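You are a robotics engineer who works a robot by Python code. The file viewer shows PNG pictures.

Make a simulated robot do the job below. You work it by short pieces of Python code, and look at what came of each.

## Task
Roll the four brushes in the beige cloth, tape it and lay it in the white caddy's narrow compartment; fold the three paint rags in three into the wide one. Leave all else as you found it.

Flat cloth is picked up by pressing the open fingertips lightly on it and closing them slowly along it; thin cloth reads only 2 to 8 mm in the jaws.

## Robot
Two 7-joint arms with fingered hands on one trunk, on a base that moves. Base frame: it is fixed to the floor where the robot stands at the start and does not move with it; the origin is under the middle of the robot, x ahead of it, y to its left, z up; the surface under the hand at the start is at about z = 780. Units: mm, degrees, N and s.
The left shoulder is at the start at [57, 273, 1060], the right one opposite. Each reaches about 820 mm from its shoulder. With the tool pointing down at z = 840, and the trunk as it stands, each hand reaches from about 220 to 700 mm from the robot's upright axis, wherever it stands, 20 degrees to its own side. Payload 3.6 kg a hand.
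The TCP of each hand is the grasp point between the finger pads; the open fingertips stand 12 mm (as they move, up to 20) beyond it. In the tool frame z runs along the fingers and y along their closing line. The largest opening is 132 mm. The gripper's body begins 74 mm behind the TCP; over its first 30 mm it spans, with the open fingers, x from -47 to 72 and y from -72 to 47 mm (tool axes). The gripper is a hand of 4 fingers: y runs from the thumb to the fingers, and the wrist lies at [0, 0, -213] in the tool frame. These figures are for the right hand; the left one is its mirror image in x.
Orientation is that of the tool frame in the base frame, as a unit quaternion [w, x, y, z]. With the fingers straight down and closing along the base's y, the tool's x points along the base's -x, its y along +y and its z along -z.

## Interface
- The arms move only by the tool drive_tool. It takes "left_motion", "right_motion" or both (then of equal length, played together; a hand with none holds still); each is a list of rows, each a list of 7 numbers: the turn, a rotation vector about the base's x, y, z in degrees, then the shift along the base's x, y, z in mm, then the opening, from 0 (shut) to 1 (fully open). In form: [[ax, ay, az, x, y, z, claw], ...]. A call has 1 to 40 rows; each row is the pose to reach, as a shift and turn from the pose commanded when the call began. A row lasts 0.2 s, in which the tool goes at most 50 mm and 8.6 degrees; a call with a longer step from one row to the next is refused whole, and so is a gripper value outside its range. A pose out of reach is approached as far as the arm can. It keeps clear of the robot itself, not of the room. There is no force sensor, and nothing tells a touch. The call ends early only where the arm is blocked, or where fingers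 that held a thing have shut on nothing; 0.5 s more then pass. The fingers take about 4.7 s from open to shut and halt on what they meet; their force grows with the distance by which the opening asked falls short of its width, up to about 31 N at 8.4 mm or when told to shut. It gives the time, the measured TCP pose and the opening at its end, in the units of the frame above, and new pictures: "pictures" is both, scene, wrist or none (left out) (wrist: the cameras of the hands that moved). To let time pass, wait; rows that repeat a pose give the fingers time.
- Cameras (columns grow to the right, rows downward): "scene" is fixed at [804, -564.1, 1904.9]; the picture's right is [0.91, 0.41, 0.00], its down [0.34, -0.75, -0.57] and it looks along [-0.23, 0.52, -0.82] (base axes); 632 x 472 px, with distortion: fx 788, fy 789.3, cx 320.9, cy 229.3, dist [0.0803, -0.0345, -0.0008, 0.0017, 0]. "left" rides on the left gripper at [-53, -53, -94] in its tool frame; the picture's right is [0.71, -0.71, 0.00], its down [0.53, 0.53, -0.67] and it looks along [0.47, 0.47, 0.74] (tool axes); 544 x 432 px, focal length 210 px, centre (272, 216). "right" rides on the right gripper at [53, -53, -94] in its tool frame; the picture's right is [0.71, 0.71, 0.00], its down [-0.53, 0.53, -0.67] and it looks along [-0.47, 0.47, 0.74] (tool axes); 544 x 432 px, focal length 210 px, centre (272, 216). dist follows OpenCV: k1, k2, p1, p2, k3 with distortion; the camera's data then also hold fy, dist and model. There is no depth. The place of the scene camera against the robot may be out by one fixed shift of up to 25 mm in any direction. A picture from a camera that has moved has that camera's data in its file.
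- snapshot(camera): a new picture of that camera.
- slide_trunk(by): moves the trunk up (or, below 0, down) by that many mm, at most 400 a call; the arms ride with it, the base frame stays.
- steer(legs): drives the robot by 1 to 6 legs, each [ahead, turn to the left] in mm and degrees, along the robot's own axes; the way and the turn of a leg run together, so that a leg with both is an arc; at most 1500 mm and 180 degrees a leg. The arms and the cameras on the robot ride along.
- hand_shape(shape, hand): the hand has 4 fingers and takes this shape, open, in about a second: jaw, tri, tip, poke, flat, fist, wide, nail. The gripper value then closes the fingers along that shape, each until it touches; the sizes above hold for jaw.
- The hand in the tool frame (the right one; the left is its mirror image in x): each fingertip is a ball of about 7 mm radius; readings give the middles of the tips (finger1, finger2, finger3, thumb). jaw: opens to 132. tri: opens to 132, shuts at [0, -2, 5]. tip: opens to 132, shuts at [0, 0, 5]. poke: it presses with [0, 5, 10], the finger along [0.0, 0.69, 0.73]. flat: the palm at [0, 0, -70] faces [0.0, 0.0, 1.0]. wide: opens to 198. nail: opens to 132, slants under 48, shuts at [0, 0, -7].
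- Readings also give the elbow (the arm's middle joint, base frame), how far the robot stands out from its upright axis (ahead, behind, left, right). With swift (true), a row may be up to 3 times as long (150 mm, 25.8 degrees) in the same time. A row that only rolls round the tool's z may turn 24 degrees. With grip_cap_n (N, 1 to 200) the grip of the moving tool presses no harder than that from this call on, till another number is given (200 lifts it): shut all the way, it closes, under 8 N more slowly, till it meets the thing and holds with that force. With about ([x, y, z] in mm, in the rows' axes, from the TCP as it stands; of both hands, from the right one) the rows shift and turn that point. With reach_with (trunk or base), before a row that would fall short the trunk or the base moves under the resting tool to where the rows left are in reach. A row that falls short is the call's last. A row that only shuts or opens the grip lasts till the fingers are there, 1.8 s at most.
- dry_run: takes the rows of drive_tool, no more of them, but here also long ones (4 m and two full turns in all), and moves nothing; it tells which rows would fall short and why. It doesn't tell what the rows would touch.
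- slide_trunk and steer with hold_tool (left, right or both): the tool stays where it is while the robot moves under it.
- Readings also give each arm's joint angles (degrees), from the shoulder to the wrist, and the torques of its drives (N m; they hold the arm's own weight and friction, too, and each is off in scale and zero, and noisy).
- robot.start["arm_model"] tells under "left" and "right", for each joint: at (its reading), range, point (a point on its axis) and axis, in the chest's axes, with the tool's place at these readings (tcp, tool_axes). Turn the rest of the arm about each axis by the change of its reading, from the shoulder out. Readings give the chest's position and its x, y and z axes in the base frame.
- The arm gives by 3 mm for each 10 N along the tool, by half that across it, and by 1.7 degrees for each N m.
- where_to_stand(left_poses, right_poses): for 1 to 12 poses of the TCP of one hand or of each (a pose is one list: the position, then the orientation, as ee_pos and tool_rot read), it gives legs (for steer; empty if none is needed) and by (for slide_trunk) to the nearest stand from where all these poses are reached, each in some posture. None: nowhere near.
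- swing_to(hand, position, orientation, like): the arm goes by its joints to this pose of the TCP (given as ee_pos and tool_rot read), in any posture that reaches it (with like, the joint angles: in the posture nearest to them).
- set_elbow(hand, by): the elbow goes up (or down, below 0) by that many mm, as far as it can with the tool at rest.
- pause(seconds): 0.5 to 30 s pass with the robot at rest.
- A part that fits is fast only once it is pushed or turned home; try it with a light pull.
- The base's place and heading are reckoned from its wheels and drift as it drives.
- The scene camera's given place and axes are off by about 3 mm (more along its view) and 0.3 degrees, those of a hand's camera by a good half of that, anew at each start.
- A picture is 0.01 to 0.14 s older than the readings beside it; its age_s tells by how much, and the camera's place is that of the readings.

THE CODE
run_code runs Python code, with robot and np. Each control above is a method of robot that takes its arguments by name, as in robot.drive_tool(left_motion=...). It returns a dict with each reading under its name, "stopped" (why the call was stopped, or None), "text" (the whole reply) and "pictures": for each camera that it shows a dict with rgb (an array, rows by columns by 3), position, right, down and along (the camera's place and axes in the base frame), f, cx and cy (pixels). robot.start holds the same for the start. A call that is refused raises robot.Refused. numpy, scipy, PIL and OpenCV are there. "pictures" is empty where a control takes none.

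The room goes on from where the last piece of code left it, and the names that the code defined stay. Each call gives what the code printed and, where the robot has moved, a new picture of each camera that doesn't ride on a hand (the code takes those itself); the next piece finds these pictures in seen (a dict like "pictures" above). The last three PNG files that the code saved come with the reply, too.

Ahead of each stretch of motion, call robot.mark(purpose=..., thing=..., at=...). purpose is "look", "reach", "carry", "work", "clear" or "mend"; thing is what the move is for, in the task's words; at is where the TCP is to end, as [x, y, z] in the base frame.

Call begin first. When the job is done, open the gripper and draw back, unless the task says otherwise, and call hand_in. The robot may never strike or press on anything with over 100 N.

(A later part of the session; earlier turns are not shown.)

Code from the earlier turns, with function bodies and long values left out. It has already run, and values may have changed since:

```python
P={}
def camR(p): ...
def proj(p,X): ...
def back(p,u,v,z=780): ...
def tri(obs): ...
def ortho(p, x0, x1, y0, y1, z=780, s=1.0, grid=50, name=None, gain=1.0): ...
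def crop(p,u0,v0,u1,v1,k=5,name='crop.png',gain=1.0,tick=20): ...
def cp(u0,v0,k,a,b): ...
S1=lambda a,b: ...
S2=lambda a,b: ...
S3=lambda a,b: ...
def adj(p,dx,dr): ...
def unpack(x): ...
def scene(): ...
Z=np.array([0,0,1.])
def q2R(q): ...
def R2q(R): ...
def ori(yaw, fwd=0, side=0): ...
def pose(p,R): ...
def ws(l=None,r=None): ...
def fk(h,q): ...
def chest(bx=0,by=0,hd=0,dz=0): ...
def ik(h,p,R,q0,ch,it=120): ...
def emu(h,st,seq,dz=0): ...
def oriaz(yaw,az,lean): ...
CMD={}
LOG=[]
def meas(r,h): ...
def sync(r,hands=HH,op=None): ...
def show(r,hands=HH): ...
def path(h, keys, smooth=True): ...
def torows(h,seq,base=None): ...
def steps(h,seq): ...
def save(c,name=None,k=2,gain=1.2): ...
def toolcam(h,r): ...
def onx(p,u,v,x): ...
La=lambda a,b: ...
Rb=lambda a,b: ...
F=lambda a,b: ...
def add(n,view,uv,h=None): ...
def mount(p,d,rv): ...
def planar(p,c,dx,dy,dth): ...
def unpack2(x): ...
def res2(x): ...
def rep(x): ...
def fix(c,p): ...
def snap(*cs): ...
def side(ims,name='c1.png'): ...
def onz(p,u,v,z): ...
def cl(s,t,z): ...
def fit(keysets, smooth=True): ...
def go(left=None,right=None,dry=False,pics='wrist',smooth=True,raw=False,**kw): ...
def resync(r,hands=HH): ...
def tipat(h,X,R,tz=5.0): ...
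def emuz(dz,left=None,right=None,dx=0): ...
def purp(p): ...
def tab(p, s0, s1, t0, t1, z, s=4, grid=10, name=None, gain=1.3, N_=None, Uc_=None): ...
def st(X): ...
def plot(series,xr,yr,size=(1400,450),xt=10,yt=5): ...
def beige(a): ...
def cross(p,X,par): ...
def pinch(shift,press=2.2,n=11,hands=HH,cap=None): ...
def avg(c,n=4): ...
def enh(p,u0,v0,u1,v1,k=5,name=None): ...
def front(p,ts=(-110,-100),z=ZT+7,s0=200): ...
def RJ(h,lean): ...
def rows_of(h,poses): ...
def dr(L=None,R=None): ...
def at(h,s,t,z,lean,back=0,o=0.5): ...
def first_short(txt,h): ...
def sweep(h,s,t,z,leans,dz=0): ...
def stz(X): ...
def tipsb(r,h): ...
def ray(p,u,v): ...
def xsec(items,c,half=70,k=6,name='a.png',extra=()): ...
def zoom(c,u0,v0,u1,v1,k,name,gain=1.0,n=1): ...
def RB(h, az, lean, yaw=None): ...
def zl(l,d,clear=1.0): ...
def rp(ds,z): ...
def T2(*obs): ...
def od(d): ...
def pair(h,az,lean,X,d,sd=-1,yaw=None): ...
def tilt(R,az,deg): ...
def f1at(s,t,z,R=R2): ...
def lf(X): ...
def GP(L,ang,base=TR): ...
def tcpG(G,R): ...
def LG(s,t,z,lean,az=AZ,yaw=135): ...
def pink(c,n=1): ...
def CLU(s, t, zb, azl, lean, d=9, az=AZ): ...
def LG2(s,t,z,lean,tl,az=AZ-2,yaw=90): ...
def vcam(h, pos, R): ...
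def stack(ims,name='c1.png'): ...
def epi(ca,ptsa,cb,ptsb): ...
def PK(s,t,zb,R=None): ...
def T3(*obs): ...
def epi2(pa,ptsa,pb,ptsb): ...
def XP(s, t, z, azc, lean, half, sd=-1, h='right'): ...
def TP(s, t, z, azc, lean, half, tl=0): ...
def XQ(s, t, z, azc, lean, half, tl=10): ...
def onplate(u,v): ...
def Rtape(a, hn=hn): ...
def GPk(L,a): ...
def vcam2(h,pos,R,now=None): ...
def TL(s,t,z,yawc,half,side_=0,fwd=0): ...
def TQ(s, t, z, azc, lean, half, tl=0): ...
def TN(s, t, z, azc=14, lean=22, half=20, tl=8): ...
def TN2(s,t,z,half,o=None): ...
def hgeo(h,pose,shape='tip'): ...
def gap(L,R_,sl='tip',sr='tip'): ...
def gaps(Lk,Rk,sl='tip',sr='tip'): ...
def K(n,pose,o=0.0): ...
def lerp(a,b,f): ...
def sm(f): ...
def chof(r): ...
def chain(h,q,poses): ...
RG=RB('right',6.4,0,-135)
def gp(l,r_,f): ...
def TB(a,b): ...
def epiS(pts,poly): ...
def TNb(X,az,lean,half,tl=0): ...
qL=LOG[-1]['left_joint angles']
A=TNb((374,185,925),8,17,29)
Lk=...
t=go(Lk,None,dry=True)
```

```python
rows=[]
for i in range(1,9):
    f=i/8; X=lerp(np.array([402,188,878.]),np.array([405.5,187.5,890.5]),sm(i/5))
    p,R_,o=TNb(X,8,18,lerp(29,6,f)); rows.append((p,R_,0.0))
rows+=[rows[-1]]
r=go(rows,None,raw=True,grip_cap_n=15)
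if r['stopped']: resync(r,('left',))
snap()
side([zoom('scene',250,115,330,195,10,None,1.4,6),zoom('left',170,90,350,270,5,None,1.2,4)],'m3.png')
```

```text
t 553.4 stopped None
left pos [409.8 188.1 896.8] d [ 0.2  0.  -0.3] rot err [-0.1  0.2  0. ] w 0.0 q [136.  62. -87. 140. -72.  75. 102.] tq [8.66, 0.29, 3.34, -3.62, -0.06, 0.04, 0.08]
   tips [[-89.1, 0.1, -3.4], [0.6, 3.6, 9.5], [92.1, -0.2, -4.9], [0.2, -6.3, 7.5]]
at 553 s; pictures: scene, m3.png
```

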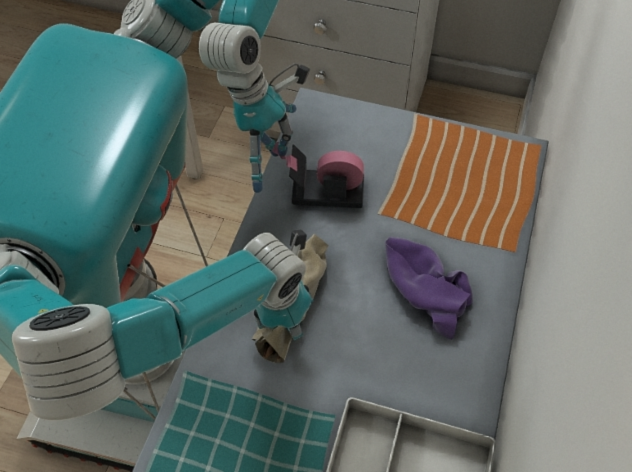

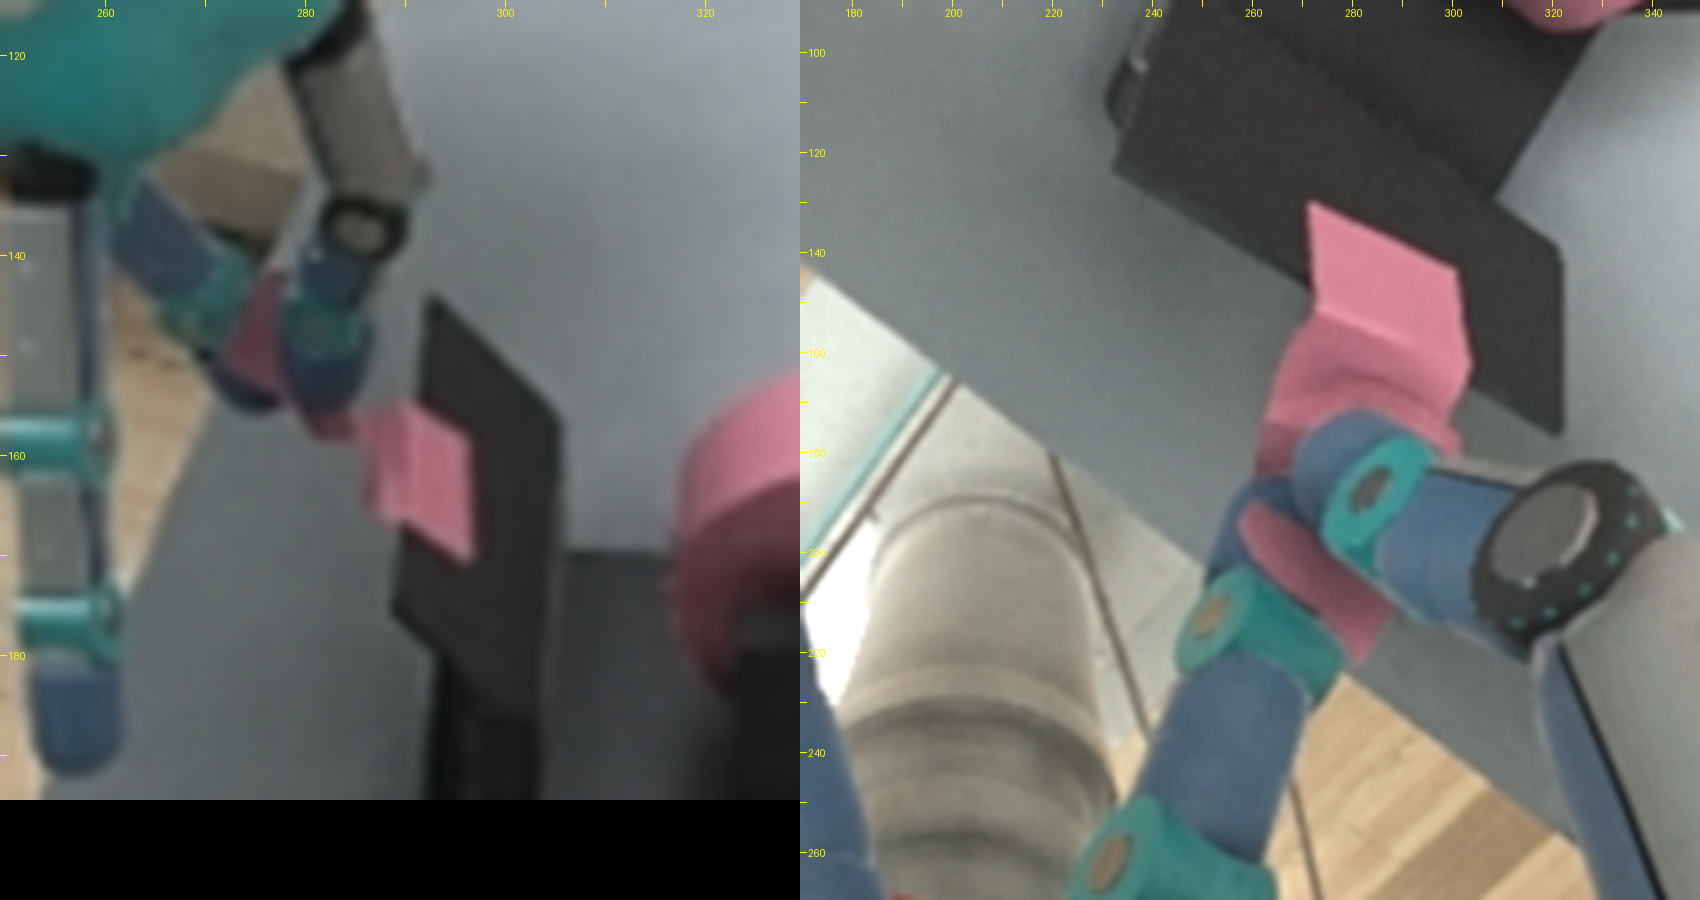

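```python
def TQb(X,az,lean,half=7,tl=0):
    R=tilt(oriaz(az+90,az,lean),az,-tl); return (np.array(X,float)-R.apply([0,0,5]),R,0.0)
Lk=[(3,*TQb((428,192,903),10,8)),(3,*TQb((450,200,900),12,-2)),(4,*TQb((470,209,906),12,-10)),(3,*TQb((486,205,940),12,-12)),(7,*TQb(cl(175,75,935),10,-18))]
gaps(Lk,[(1,CMD['right'][0],CMD['right'][1],0.08)],'tip','jaw'); t=go(Lk,None,dry=True)
if t.startswith('every'):
    robot.mark(purpose="carry",thing="tape",at=[float(x) for x in Lk[-1][1]])
    r=go(Lk,None)
    if r['stopped']: resync(r,('left',))
    snap()
    side([zoom('scene',260,130,400,290,6,None,1.4,6),zoom('left',130,100,380,330,4,None,1.2,4)],'m3.png')
```

```text
[141.7, 136.7, 132.4, 128.9, 126.3, 124.7, 124.5, 124.8, 124.9, 123.8, 120.8, 117.8, 115.0, 109.4, 100.1, 88.0, 74.0, 60.0, 49.1, 46.1]
20 rows {'left': (np.float64(29.0), np.float64(3.4))}
every row is in reach
left fingertips at the last pose, as now bent (base frame): [[567.0, 191.0, 941.0], [575.0, 104.0, 932.0], [598.0, 17.0, 943.0], [584.0, 106.0, 930.0]]
t 558.0 stopped None
left pos [581.4 105.7 938.9] d [ 0.3  0.1 -0.9] rot err [-0.2 -0.1  0.2] w 0.0 q [124.  26. -88.  55. -46. 105.  58.] tq [15.56, 5.13, 3.52, -1.93, 0.26, 0.01, 0.21]
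   tips [[-83.3, -0.1, 1.4], [-0.1, 2.9, 9.3], [78.3, -0.1, 2.8], [0.6, -7.2, 8.0]]
at 558 s; pictures: scene, m3.png
```

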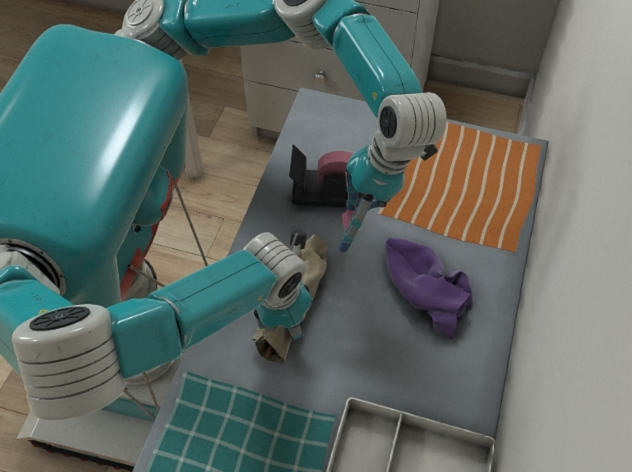

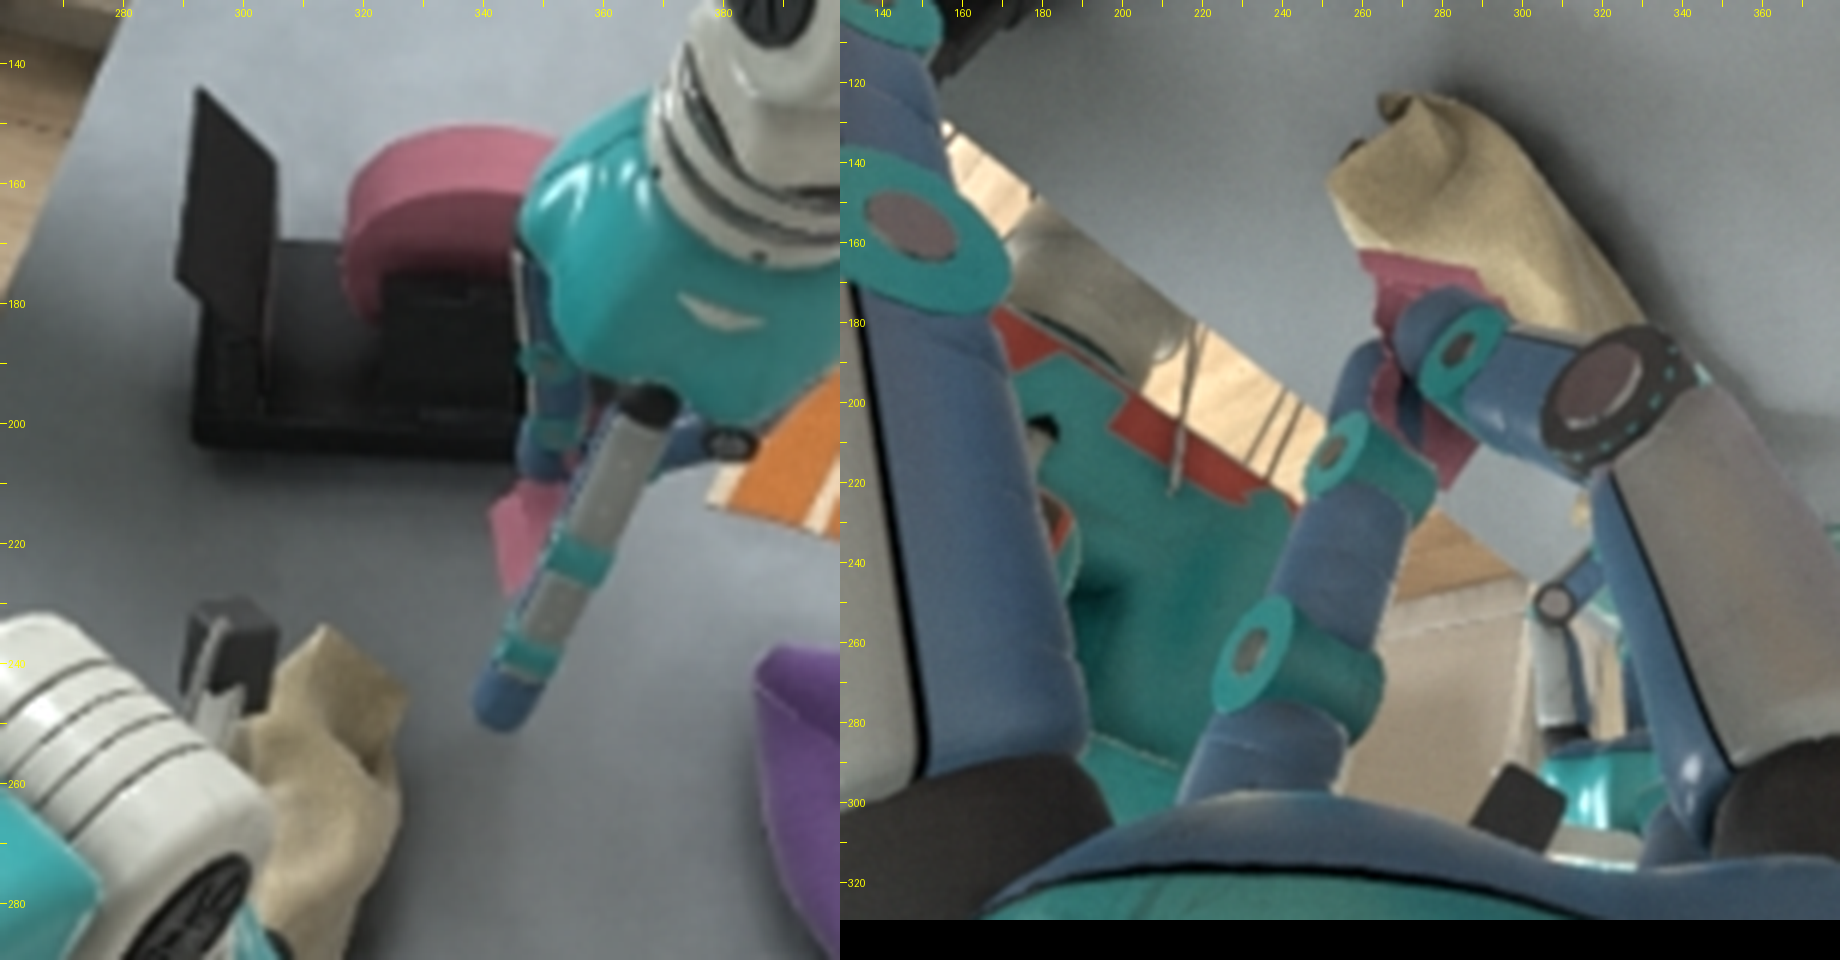

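```python
a=zoom('scene',325,195,375,245,16,None,1.4,10); b=zoom('left',240,145,315,230,10,None,1.4,8)
side([a,b],'m3.png')
pL,RL=meas(LOG[-1],'left')[:2]
def tool(X): return RL.inv().apply(X-pL).round(1)
for a_,b_ in [((341,215),(259,162)),((344,229),(288,167)),((344,229),(259,162)),((341,215),(263,170)),((341,215),(263,178))]:
    X=TB(a_,b_); print('   tool',tool(X),stz(X).round())
for X in ([0,0,58],[10,0,58],[-10,0,58],[0,-15,55],[0,-25,50],[0,0,30]): print(X,proj(P['left'],pL+RL.apply(X)).round(),proj(P['scene'],pL+RL.apply(X)).round())
```

```text
(341, 215) (259, 162) [560.1 108.8 895.2] [1.5 1.5]
   tool [-7.   5.9 47.8] [156.  81. 895.]
(344, 229) (288, 167) [572.8  90.6 887.7] [1.6 1.6]
   tool [13.2 -5.2 52.2] [167.  61. 888.]
(344, 229) (259, 162) [562.3 100.7 882.7] [11.7 11.7]
   tool [ 1.3  1.4 59.5] [157.  72. 883.]
(341, 215) (263, 170) [562.  104.7 900.8] [1. 1.]
   tool [-2.6  6.6 42.2] [157.  76. 901.]
(341, 215) (263, 178) [562.5 101.8 906.1] [1.9 1.9]
   tool [ 0.4  8.2 37.2] [158.  73. 906.]
[0, 0, 58] [273. 156.] [341. 222.]
[10, 0, 58] [282. 164.] [339. 227.]
[-10, 0, 58] [264. 147.] [342. 217.]
[0, -15, 55] [288. 144.] [350. 225.]
[0, -25, 50] [299. 137.] [357. 225.]
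[0, 0, 30] [273. 175.] [347. 213.]
at 558 s; pictures: m3.png
```

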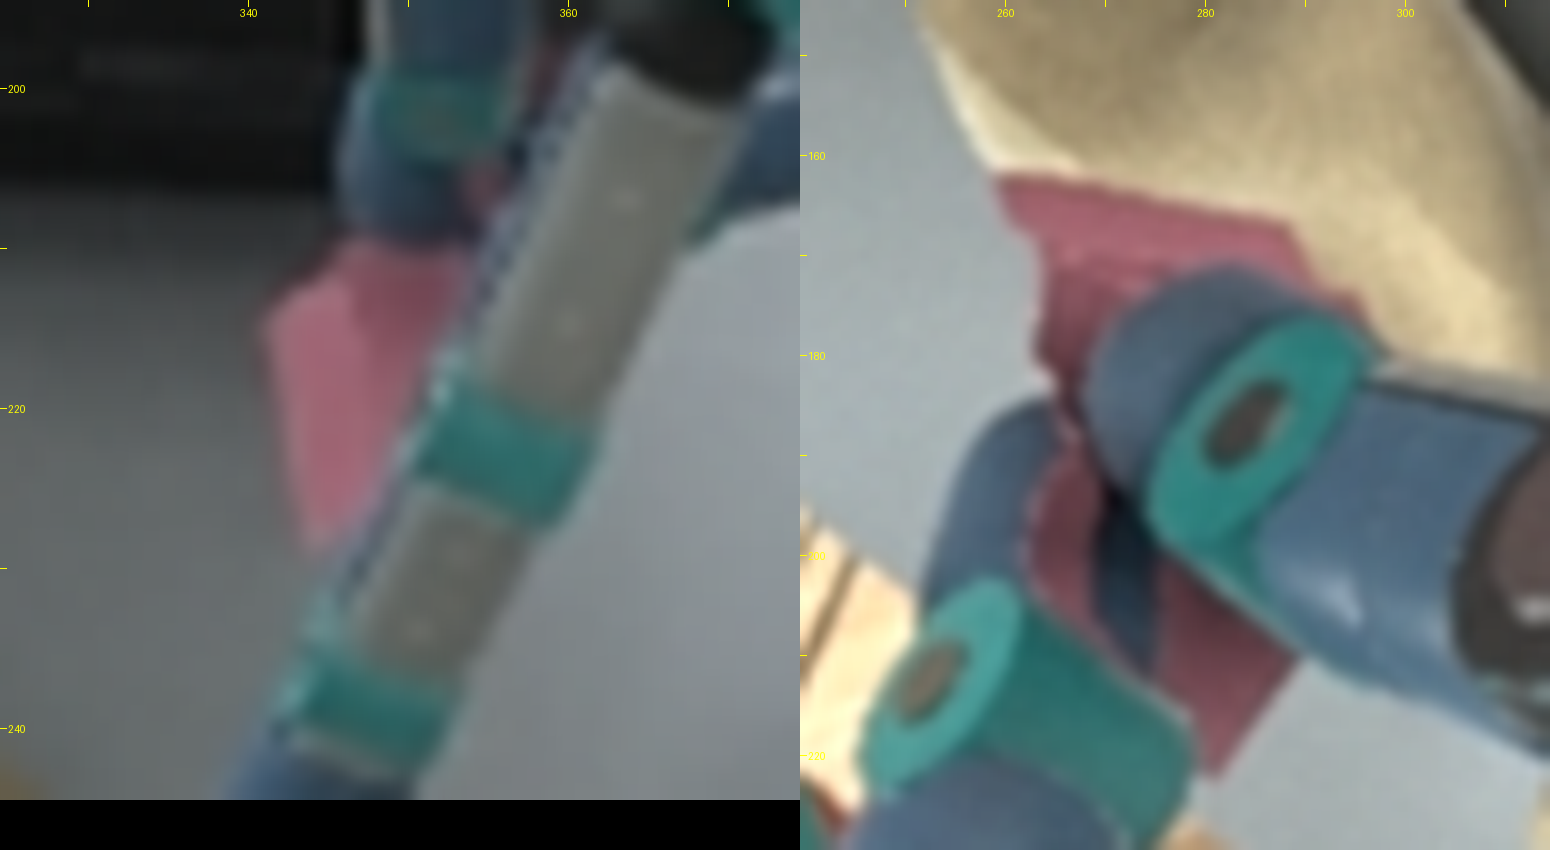

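```python
RG4=tilt(RG,6.4,24)
Rk=[(6,cl(119.5,-93,862),RG4,0.0)]
Lk=[(6,*TQ(188,45,880,0,-24,7,0)[:2],0.0)]
gaps([(6,Lk[0][1],Lk[0][2],0.0)],[(6,Rk[0][1],RG4,0.08)],'tip','jaw'); t=go(Lk,Rk,dry=True)
if t.startswith('every'):
    robot.mark(purpose="carry",thing="beige cloth roll and tape",at=[float(x) for x in Rk[-1][1]])
    r=go(Lk,Rk)
    if r['stopped']: resync(r)
    snap()
    side([zoom('scene',235,215,385,385,5,None,1.6,6),zoom('left',120,40,420,300,3,None,1.3,4)],'m3.png')
    zoom('right',100,0,444,300,3,'m1.png',1.5,4)
```

```text
[49.8, 48.9, 45.2, 44.0, 43.9, 44.8]
6 rows {'left': (np.float64(10.7), np.float64(1.2)), 'right': (np.float64(3.3), np.float64(2.0))}
every row is in reach
left fingertips at the last pose, as now bent (base frame): [[588.0, 160.0, 883.0], [592.0, 76.0, 877.0], [606.0, 0.0, 882.0], [601.0, 78.0, 874.0]]
right fingertips at the last pose, as now bent (base frame): [[548.0, -61.0, 862.0], [554.0, -73.0, 853.0], [537.0, -73.0, 856.0], [535.0, -61.0, 862.0]]
t 559.7 stopped None
left pos [598.8  77.9 884.1] d [ 1.   0.7 -0.5] rot err [-0.1  0.2  0.4] w 0.0 q [119.  12. -90.  36. -48. 110.  48.] tq [15.38, 5.54, 2.62, -2.13, 0.25, 0.27, 0.1]
   tips [[-83.3, -0.1, 1.4], [-0.1, 2.9, 9.3], [78.3, -0.1, 2.8], [0.6, -7.2, 8.0]]
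right pos [543.8 -66.9 862.8] d [0.7 0.9 0.8] rot err [ 0.2 -0.1  0.2] w 10.9 q [ 136.   71. -117.  121.  132.  -47.  102.] tq [11.61, 1.24, 2.93, -2.12, 0.09, 0.18, -0.02]
   tips [[7.9, 0.0, 3.1], [0.4, 11.3, 5.2], [-6.5, 0.4, 3.3], [-0.4, -10.3, 4.2]]
at 560 s; pictures: scene, m3.png, m1.png
```

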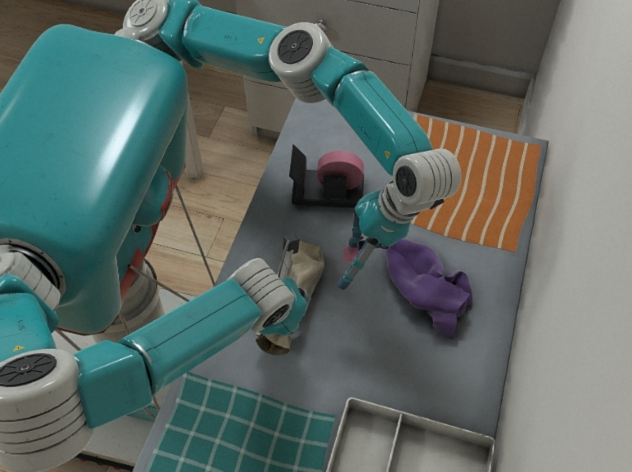

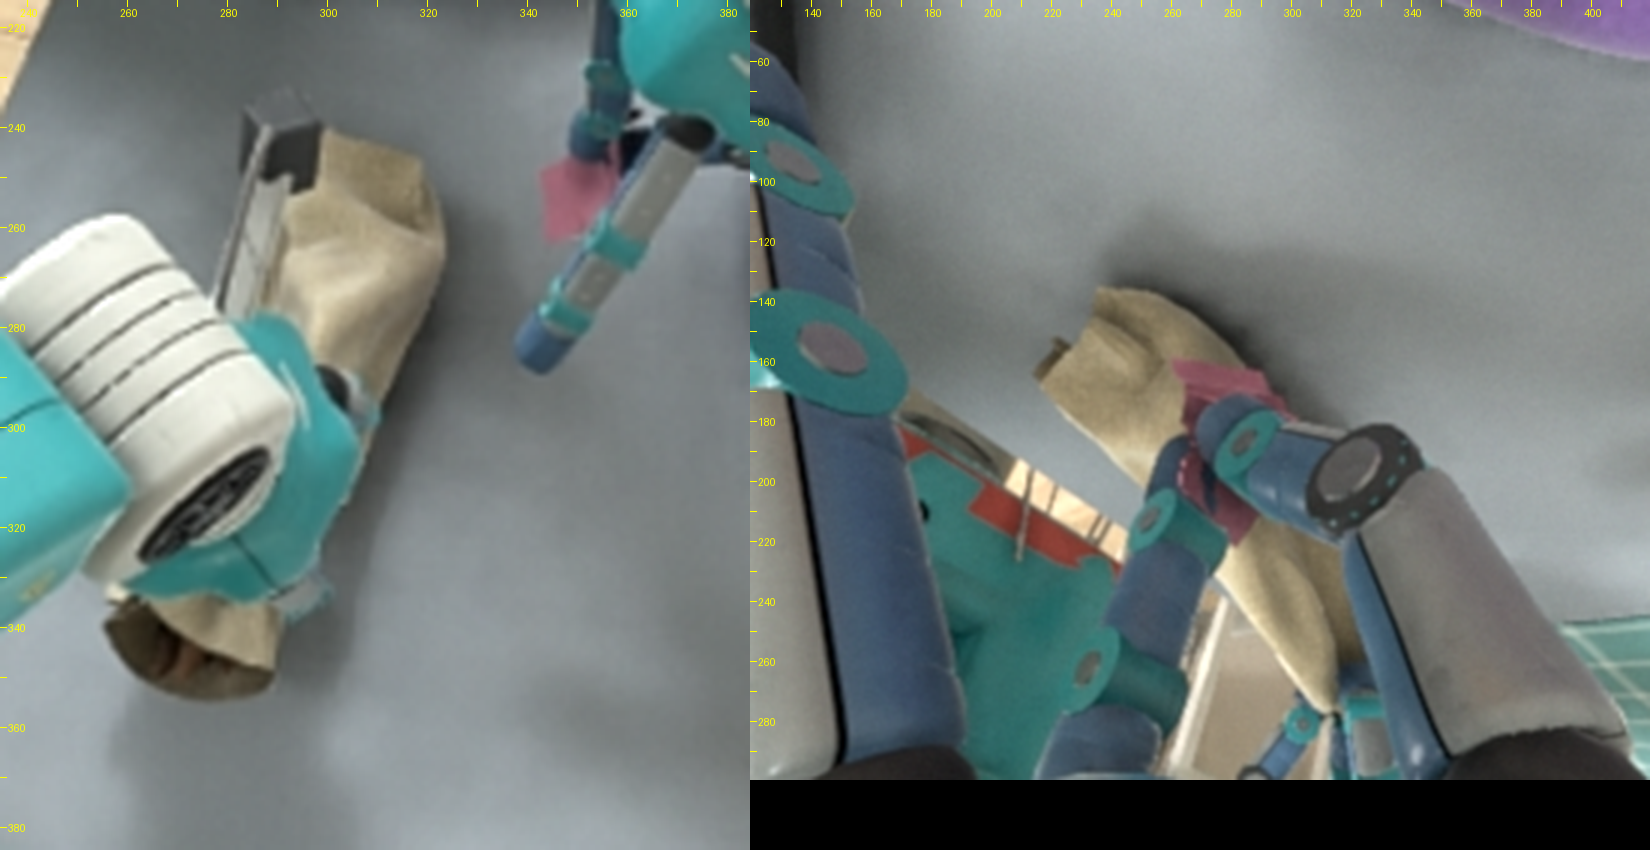

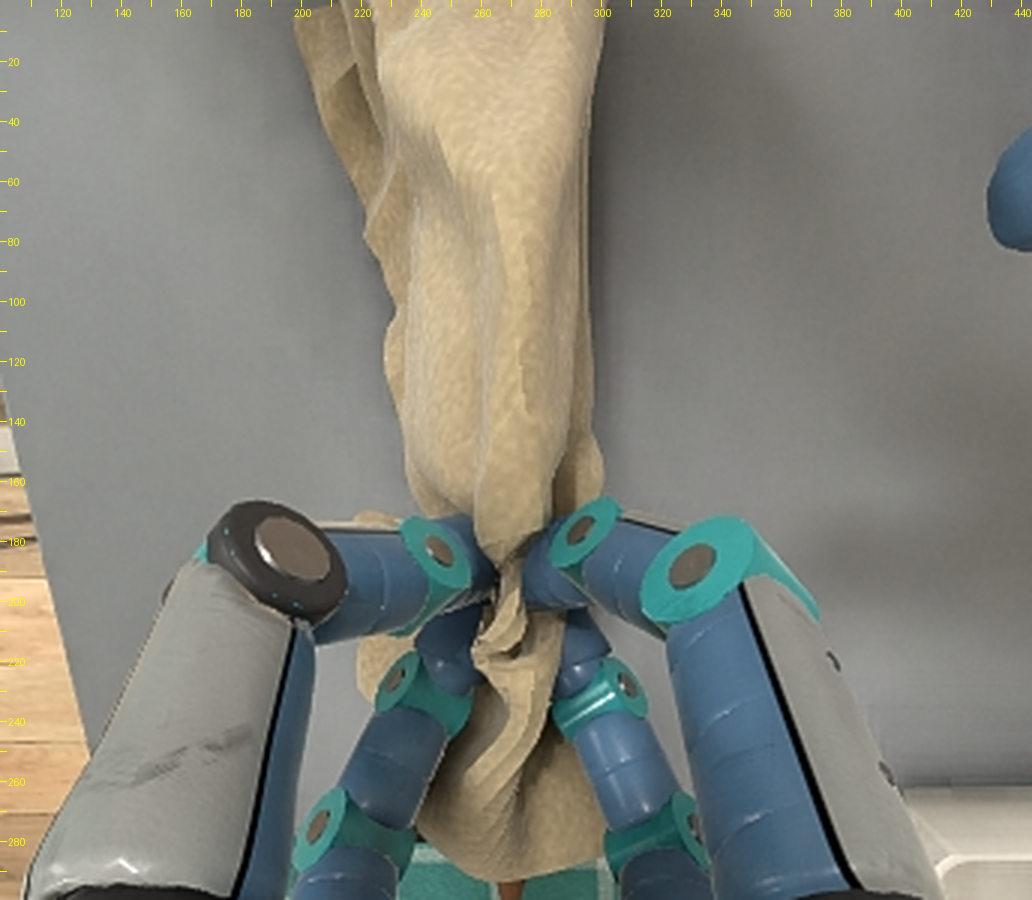

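```python
RG5=tilt(RB('right',6.4-10,-8,-135),6.4-10,18)
Rk=[(6,cl(92,-91,860),RG5,0.0)]
def K0(n,pose): return (n,pose[0],pose[1],0.0)
Lk=[K0(4,TQ(180,0,865,0,-27,7,0)),K0(5,TQ(152,-60,835,0,-30,7,0)),K0(2,TQ(152,-60,825,0,-30,7,0)),K0(3,TQ(167,-60,812,0,-29,7,0)),K0(3,TQ(179,-60,798,0,-27,7,0))]
gaps(Lk,[(6,Rk[0][1],RG5,0.08)],'tip','jaw'); t=go(Lk,Rk,dry=True)
```

```text
[43.1, 42.0, 43.2, 45.5, 48.1, 37.0, 21.0, 10.4, 7.4, 8.6, 9.7, 12.8, 18.5, 24.2, 28.6, 32.7, 36.7]
17 rows {'left': (np.float64(18.4), np.float64(0.8)), 'right': (np.float64(4.6), np.float64(2.7))}
left hand would fall short: row 2, 3, 4, 5, 6, 7, 8, 9, 10, 11, 12, 13, 14, 15, 16, 17 (row 2: the arm would meet the robot's body; short by 12.0 mm and 1.0 degrees; no clear posture reaches the last pose from here; it does with the base 100.0 mm ahead and 0.0 to the left and the trunk moved by -150.0; it does with the tool turned by [-16.0, -23.0, 10.0] degrees about the base axes; with reach_with the robot looks for a place from which the rows are in reach)
left fingertips at the last pose, as now bent (base frame): [[591.0, 54.0, 801.0], [594.0, -29.0, 795.0], [608.0, -106.0, 800.0], [604.0, -28.0, 792.0]]
right fingertips at the last pose, as now bent (base frame): [[522.0, -63.0, 860.0], [524.0, -76.0, 854.0], [510.0, -73.0, 855.0], [510.0, -60.0, 858.0]]
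at 560 s; pictures: scene
```

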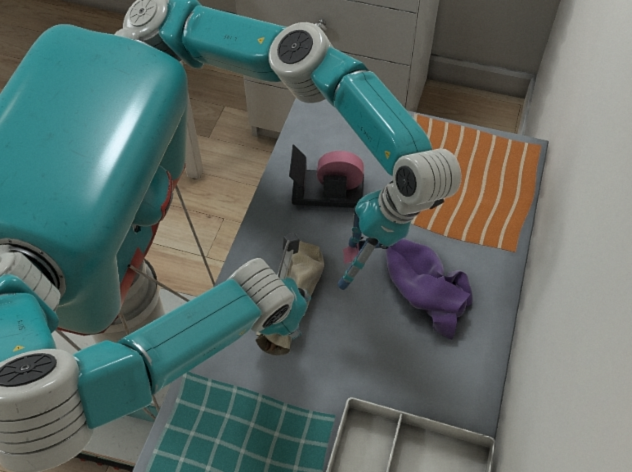

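```python
az_=14; u_=np.array([np.cos(np.radians(az_)),np.sin(np.radians(az_))]); a0=np.array([141.,-66])
def TT(d,z,lean,half=7,tl=2): q=a0+u_*d; return TQ(q[0],q[1],z,az_,lean,half,tl)
RG5=tilt(RB('right',6.4-6,-8,-135),6.4-6,18)
Rk=[(6,cl(102,-92,860),RG5,0.0)]
for ln in (22,18,14):
    Lk=[K0(4,TQ(180,0,865,7,-ln,7,1)),K0(5,TT(14,838,-ln)),K0(2,TT(14,828,-ln)),K0(3,TT(32,814,-ln)),K0(3,TT(47,798,-ln))]
    gaps(Lk,[(6,Rk[0][1],RG5,0.08)],'tip','jaw'); t=go(Lk,Rk,dry=True)
    if t.startswith('every'): break
print(ln)
```

```text
[43.6, 42.8, 43.9, 46.9, 43.9, 26.1, 9.2, -2.9, -7.2, -6.1, -5.0, -1.6, 5.8, 13.3, 19.5, 25.6, 31.5]
17 rows {'left': (np.float64(18.5), np.float64(1.8)), 'right': (np.float64(2.9), np.float64(2.2))}
left hand would fall short: row 6, 7, 8, 9, 10, 11, 12, 13, 14, 15, 16, 17 (row 6: the arm would meet the robot's body; short by 18.0 mm and 1.0 degrees; no clear posture reaches the last pose from here; it does with the base 100.0 mm ahead and 0.0 to the left and the trunk moved by -150.0; it does with the tool turned by [-6.0, -13.0, 4.0] degrees about the base axes; with reach_with the robot looks for a place from which the rows are in reach)
left fingertips at the last pose, as now bent (base frame): [[578.0, 56.0, 798.0], [602.0, -24.0, 795.0], [634.0, -95.0, 802.0], [611.0, -21.0, 792.0]]
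right fingertips at the last pose, as now bent (base frame): [[532.0, -63.0, 860.0], [534.0, -75.0, 854.0], [521.0, -73.0, 855.0], [519.0, -61.0, 858.0]]
[43.3, 41.9, 42.5, 44.3, 41.8, 23.9, 7.4, -4.5, -9.1, -8.6, -7.8, -4.5, 2.3, 9.6, 15.9, 21.8, 27.9]
17 rows {'left': (np.float64(18.5), np.float64(2.3)), 'right': (np.float64(2.9), np.float64(2.2))}
left hand would fall short: row 7, 8, 9, 10, 11, 12, 13, 14, 15, 16, 17 (row 7: the arm would meet the robot's body; short by 9.0 mm and 1.0 degrees; no clear posture reaches the last pose from here; it does with the base 100.0 mm ahead and 0.0 to the left and the trunk moved by -150.0; it does with the tool turned by [5.0, -14.0, 1.0] degrees about the base axes; with reach_with the robot looks for a place from which the rows are in reach)
left fingertips at the last pose, as now bent (base frame): [[578.0, 56.0, 798.0], [602.0, -24.0, 795.0], [633.0, -95.0, 802.0], [611.0, -20.0, 793.0]]
right fingertips at the last pose, as now bent (base frame): [[532.0, -63.0, 860.0], [534.0, -75.0, 854.0], [521.0, -73.0, 855.0], [519.0, -61.0, 858.0]]
[42.9, 41.0, 40.9, 41.4, 40.1, 22.2, 5.9, -6.0, -10.6, -9.9, -9.5, -7.2, -0.9, 6.4, 12.3, 18.5, 24.8]
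17 rows {'left': (np.float64(18.5), np.float64(3.1)), 'right': (np.float64(2.9), np.float64(2.2))}
left hand would fall short: row 14, 15, 16, 17 (row 14: the arm would meet the robot's body; short by 9.0 mm and 0.0 degrees; the last pose is in reach with the trunk moved by -150.0 mm; with reach_with the robot looks for a place from which the rows are in reach)
left fingertips at the last pose, as now bent (base frame): [[578.0, 56.0, 799.0], [602.0, -24.0, 795.0], [633.0, -95.0, 802.0], [611.0, -20.0, 793.0]]
right fingertips at the last pose, as now bent (base frame): [[532.0, -63.0, 860.0], [534.0, -75.0, 854.0], [521.0, -73.0, 855.0], [519.0, -61.0, 858.0]]
14
at 560 s; pictures: scene
```

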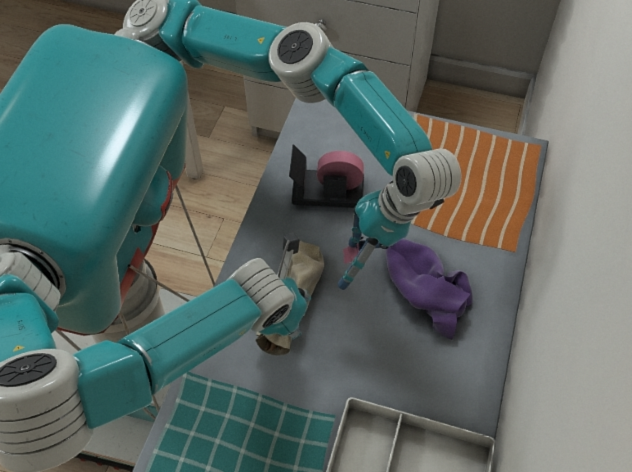

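```python
az_=18; u_=np.array([np.cos(np.radians(az_)),np.sin(np.radians(az_))]); a0=np.array([163.,-55])
RG5=tilt(RB('right',6.4-8,-12,-135),6.4-8,18)
Rk=[(6,cl(94,-91,860),RG5,0.0)]
for ln in (16,13,10,7):
    Lk=[K0(4,TQ(185,0,865,9,-(ln+24)/2,7,1)),K0(5,TT(10,840,-ln)),K0(2,TT(12,829,-ln)),K0(3,TT(32,814,-ln)),K0(3,TT(48,797,-ln))]
    gaps(Lk,[(6,Rk[0][1],RG5,0.08)],'tip','jaw'); t=go(Lk,Rk,dry=True)
    if t.startswith('every'): break
print(ln)
```

```text
[46.3, 49.0, 54.0, 60.6, 49.3, 37.0, 24.2, 15.8, 12.9, 14.6, 17.0, 22.5, 31.1, 39.3, 46.0, 52.4, 58.6]
17 rows {'left': (np.float64(14.9), np.float64(2.5)), 'right': (np.float64(4.3), np.float64(2.9))}
left hand would fall short: row 7, 8, 13, 14, 15, 16, 17 (row 7: the arm would meet the robot's body; short by 7.0 mm and 1.0 degrees; no clear posture reaches the last pose from here; it does with the base 100.0 mm ahead and 0.0 to the left; it does with the tool turned by [-5.0, -14.0, 3.0] degrees about the base axes; with reach_with the robot looks for a place from which the rows are in reach)
left fingertips at the last pose, as now bent (base frame): [[593.0, 71.0, 797.0], [622.0, -7.0, 794.0], [659.0, -76.0, 801.0], [631.0, -3.0, 792.0]]
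right fingertips at the last pose, as now bent (base frame): [[524.0, -63.0, 860.0], [526.0, -75.0, 855.0], [513.0, -73.0, 855.0], [512.0, -60.0, 857.0]]
[46.1, 48.6, 53.4, 59.6, 47.9, 35.2, 22.2, 13.4, 10.1, 11.9, 14.4, 19.7, 28.4, 36.5, 43.3, 49.6, 55.9]
17 rows {'left': (np.float64(14.9), np.float64(2.7)), 'right': (np.float64(4.3), np.float64(2.9))}
left hand would fall short: row 15, 16, 17 (row 15: the arm would meet the robot's body; short by 8.0 mm and 0.0 degrees; the last pose is in reach with the trunk moved by -150.0 mm; with reach_with the robot looks for a place from which the rows are in reach)
left fingertips at the last pose, as now bent (base frame): [[592.0, 71.0, 798.0], [623.0, -7.0, 793.0], [659.0, -76.0, 801.0], [632.0, -3.0, 792.0]]
right fingertips at the last pose, as now bent (base frame): [[524.0, -63.0, 860.0], [526.0, -75.0, 855.0], [513.0, -73.0, 855.0], [512.0, -60.0, 857.0]]
[45.9, 48.2, 52.9, 58.6, 46.7, 33.6, 20.4, 11.2, 7.6, 9.2, 11.7, 17.1, 25.6, 33.9, 40.5, 47.0, 53.4]
17 rows {'left': (np.float64(14.9), np.float64(2.9)), 'right': (np.float64(4.3), np.float64(2.9))}
every row is in reach
left fingertips at the last pose, as now bent (base frame): [[592.0, 71.0, 798.0], [623.0, -7.0, 793.0], [658.0, -76.0, 801.0], [632.0, -3.0, 793.0]]
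right fingertips at the last pose, as now bent (base frame): [[524.0, -63.0, 860.0], [526.0, -75.0, 855.0], [513.0, -73.0, 855.0], [512.0, -60.0, 857.0]]
10
at 560 s; pictures: scene
```

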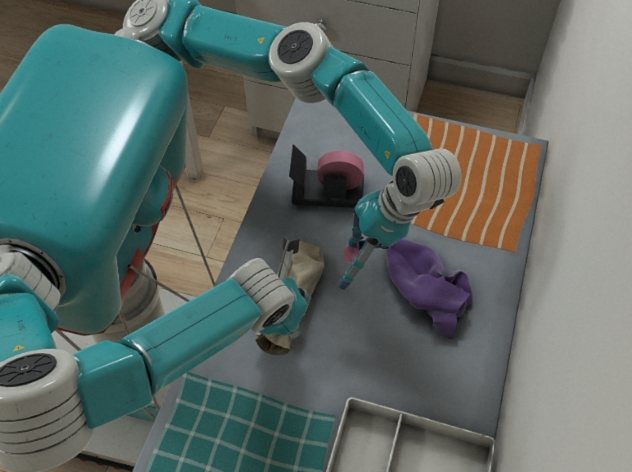

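```python
Rk=[(6,cl(91,-91,860),RG5,0.0)]
Lk=[K0(4,TQ(185,0,868,9,-17,7,1)),K0(5,TT(12,842,-11,tl=0)),K0(1,TT(14,833,-11,tl=0)),K0(2,TT(27,826,-11,tl=0)),K0(2,TT(40,815,-10,tl=0)),K0(3,TT(52,797,-9,tl=1))]
gaps(Lk,[(6,Rk[0][1],RG5,0.08)],'tip','jaw'); t=go(Lk,Rk,dry=True)
if t.startswith('every'):
    robot.mark(purpose="carry",thing="tape",at=[float(x) for x in Lk[-1][1]])
    r=go(Lk,Rk)
    if r['stopped']: resync(r)
    snap()
    side([zoom('scene',235,215,385,385,5,None,1.6,6),zoom('left',120,100,400,330,4,None,1.3,4)],'m3.png')
    zoom('right',150,0,544,260,3,'m1.png',1.5,4)
```

```text
[46.0, 48.6, 53.5, 60.0, 48.0, 35.6, 22.6, 14.4, 11.6, 15.4, 21.7, 29.5, 36.8, 43.6, 49.3, 54.3, 58.8]
17 rows {'left': (np.float64(14.6), np.float64(2.9)), 'right': (np.float64(4.8), np.float64(2.9))}
left hand would fall short: row 7, 8, 9, 10, 11, 12, 13, 14, 15, 16, 17 (row 7: the arm would meet the robot's body; short by 6.0 mm and 1.0 degrees; the last pose is in reach with the trunk moved by -150.0 mm; with reach_with the robot looks for a place from which the rows are in reach)
left fingertips at the last pose, as now bent (base frame): [[596.0, 72.0, 799.0], [626.0, -5.0, 793.0], [662.0, -75.0, 800.0], [636.0, -1.0, 793.0]]
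right fingertips at the last pose, as now bent (base frame): [[521.0, -63.0, 860.0], [523.0, -76.0, 855.0], [510.0, -73.0, 855.0], [509.0, -60.0, 857.0]]
at 560 s; pictures: scene
```

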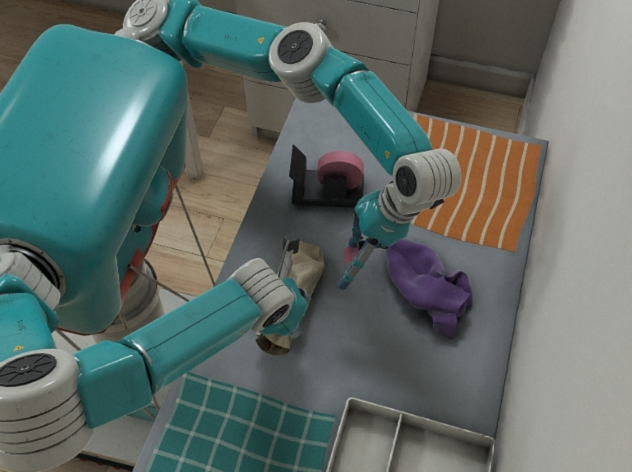

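```python
Lk=[K0(4,TQ(185,0,868,9,-15,7,3)),K0(5,TT(12,842,-10,tl=3)),K0(1,TT(14,833,-10,tl=3)),K0(2,TT(27,826,-10,tl=3)),K0(2,TT(40,815,-9,tl=3)),K0(3,TT(51,797,-8,tl=3))]
gaps(Lk,[(6,Rk[0][1],RG5,0.08)],'tip','jaw'); t=go(Lk,Rk,dry=True)
if t.startswith('every'):
    robot.mark(purpose="carry",thing="tape",at=[float(x) for x in Lk[-1][1]])
    r=go(Lk,Rk)
    if r['stopped']: resync(r)
    snap()
    side([zoom('scene',235,215,385,385,5,None,1.6,6),zoom('left',120,100,400,330,4,None,1.3,4)],'m3.png')
    zoom('right',150,0,544,260,3,'m1.png',1.5,4)
```

```text
[45.8, 47.9, 52.3, 58.1, 48.6, 36.0, 23.0, 14.5, 11.6, 15.4, 21.5, 29.2, 36.5, 43.2, 48.6, 53.3, 57.4]
17 rows {'left': (np.float64(14.6), np.float64(3.3)), 'right': (np.float64(4.8), np.float64(2.9))}
every row is in reach
left fingertips at the last pose, as now bent (base frame): [[595.0, 72.0, 796.0], [626.0, -6.0, 793.0], [661.0, -75.0, 803.0], [635.0, -2.0, 793.0]]
right fingertips at the last pose, as now bent (base frame): [[521.0, -63.0, 860.0], [523.0, -76.0, 855.0], [510.0, -73.0, 855.0], [509.0, -60.0, 857.0]]
t 564.0 stopped None
left pos [629.2  -3.8 802. ] d [ 0.1 -0.2  0.1] rot err [-0.2  0.2 -0. ] w 0.0 q [115.   7. -87.  44. -61.  86.  73.] tq [15.77, 5.97, 3.15, -1.88, 0.19, -0.1, 0.2]
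   tips [[-83.3, -0.1, 1.4], [-0.1, 2.9, 9.3], [78.3, -0.1, 2.8], [0.1, -6.4, 7.6]]
right pos [514.8 -68.9 861. ] d [0.2 0.1 1. ] rot err [0.2 0.3 0.2] w 9.4 q [ 148.   68. -122.  136.  107.  -42.  141.] tq [10.06, -0.7, 2.05, -2.34, -0.08, 0.24, 0.01]
   tips [[8.3, -0.3, 4.4], [0.4, 11.3, 5.2], [-7.0, 0.1, 4.4], [-0.4, -10.3, 4.2]]
at 566 s; pictures: scene, m3.png, m1.png
```

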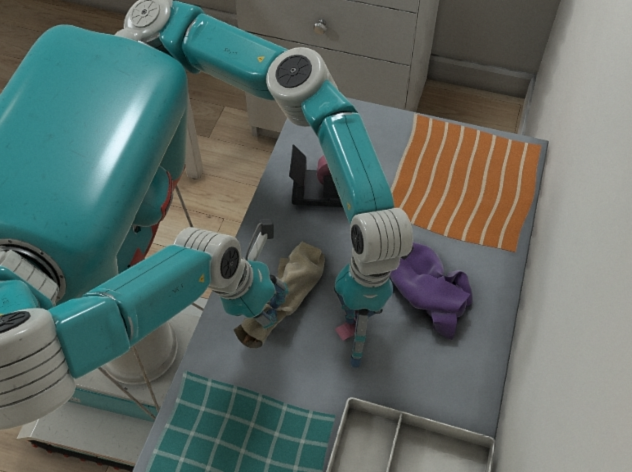

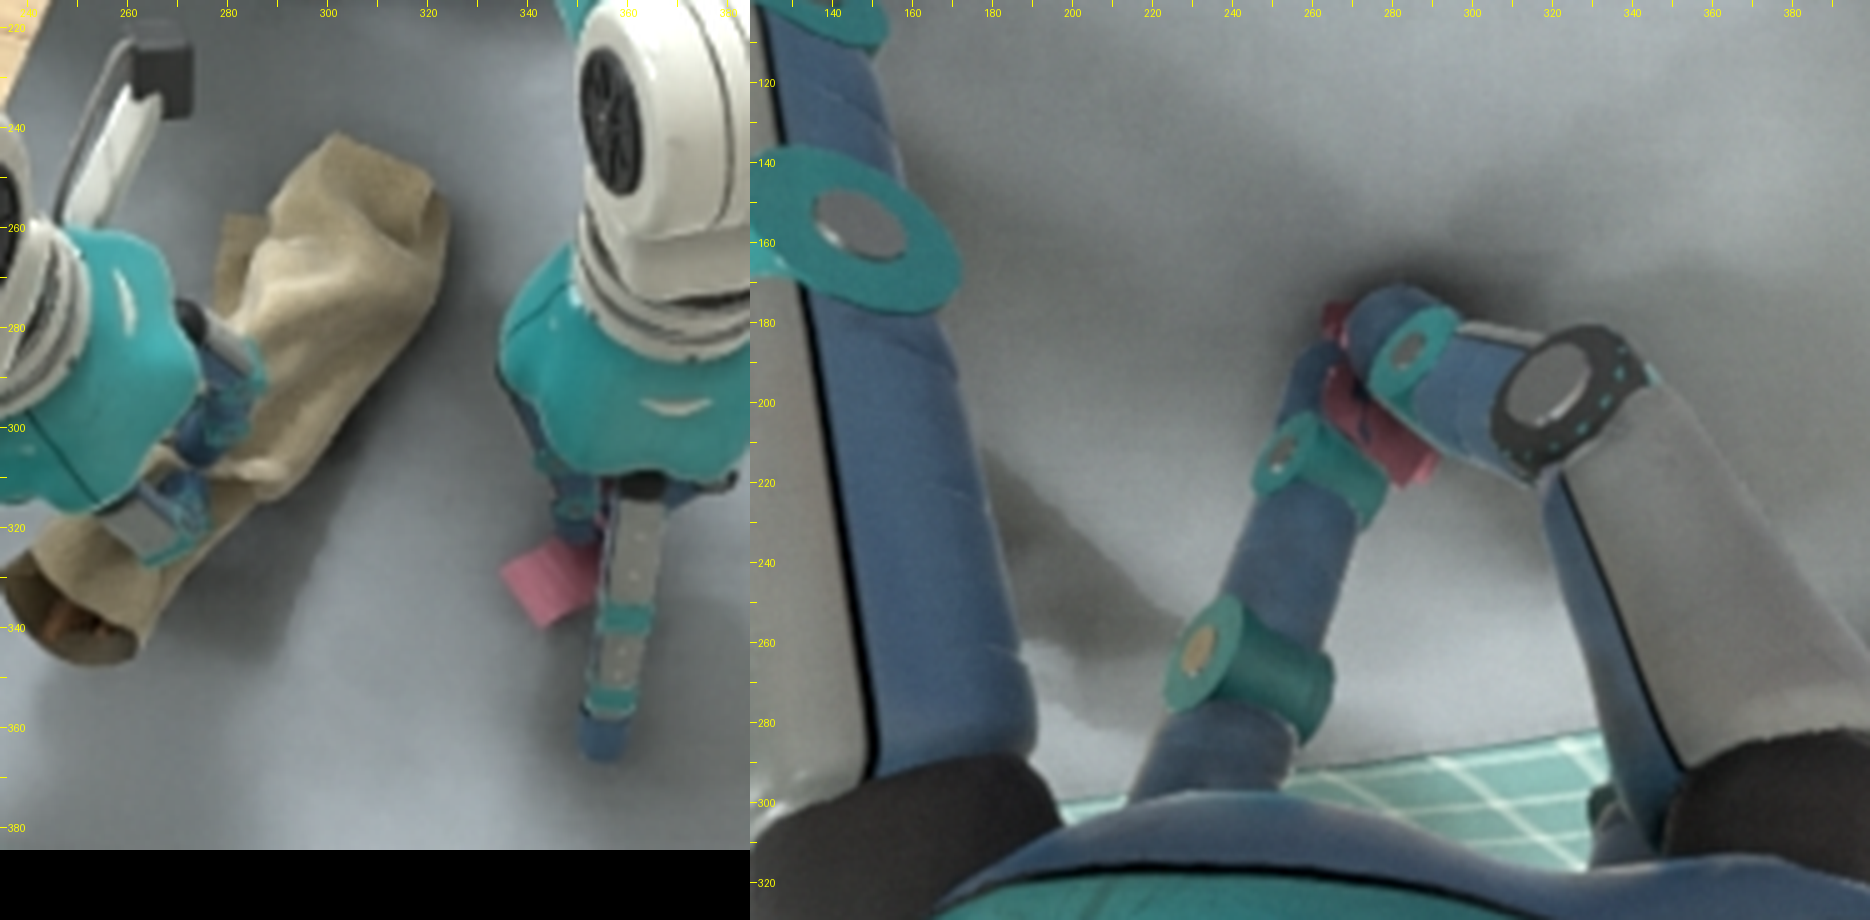

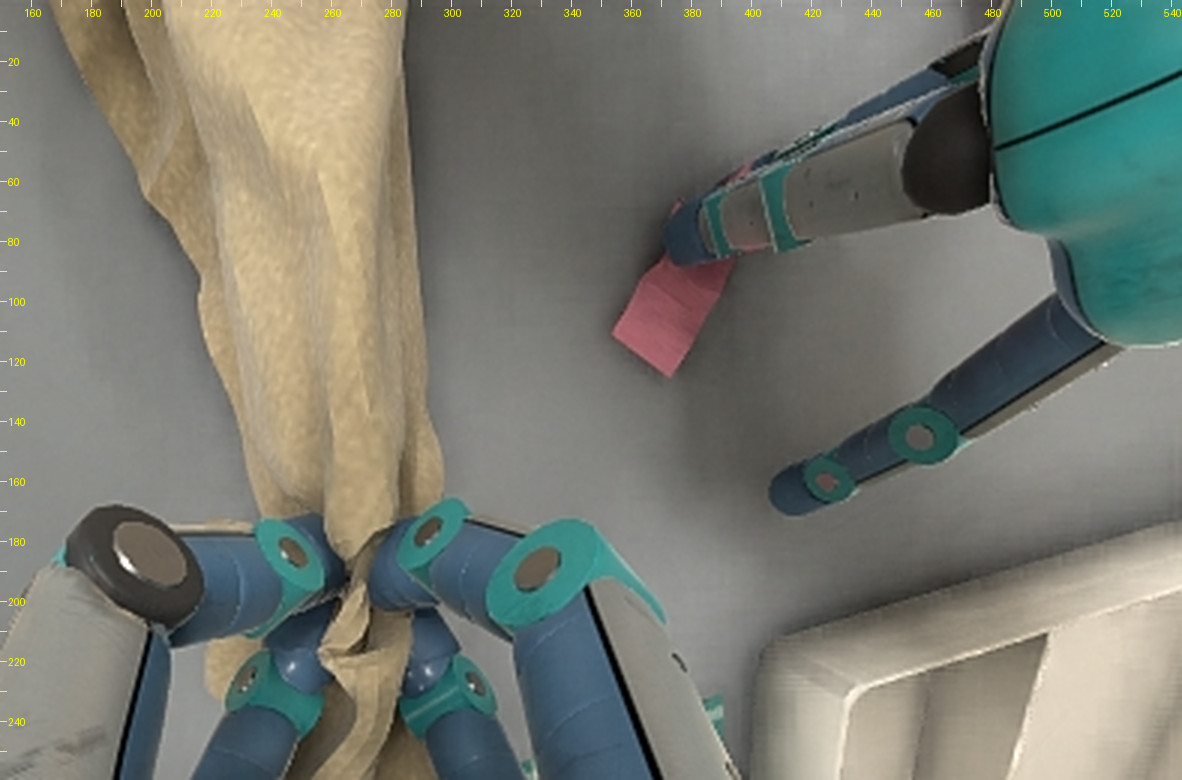

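```python
for a_,b_ in [((334.5,329),(353,111)),((343,340),(373,125))]: T2(('scene',*a_),('right',*b_))
for uv in [(353,111),(373,125),(363,93),(371,84),(384,103),(394,85)]: print(uv,stz(back(P['right'],*uv,785)).round())
print(np.round(tipsb(LOG[-1],'left')))
side([tab(P['right'],40,260,-160,60,786,4,10,None,1.4),tab(P['scene'],40,260,-160,90,790,4,10,None,1.5)],'t.png')
zoom('right',340,50,420,135,10,'m1.png',1.5,6)
```

```text
[189.2 -59.7 780.6] [1. 1.]
[207.7 -75.  782. ] [1.1 1.1]
(353, 111) [186. -60. 785.]
(373, 125) [205. -75. 785.]
(363, 93) [195. -48. 785.]
(371, 84) [203. -43. 785.]
(384, 103) [215. -60. 785.]
(394, 85) [224. -47. 785.]
[[ 186.   40.  796.]
 [ 208.  -41.  793.]
 [ 236. -114.  803.]
 [ 217.  -38.  794.]]
at 566 s; pictures: t.png, m1.png
```

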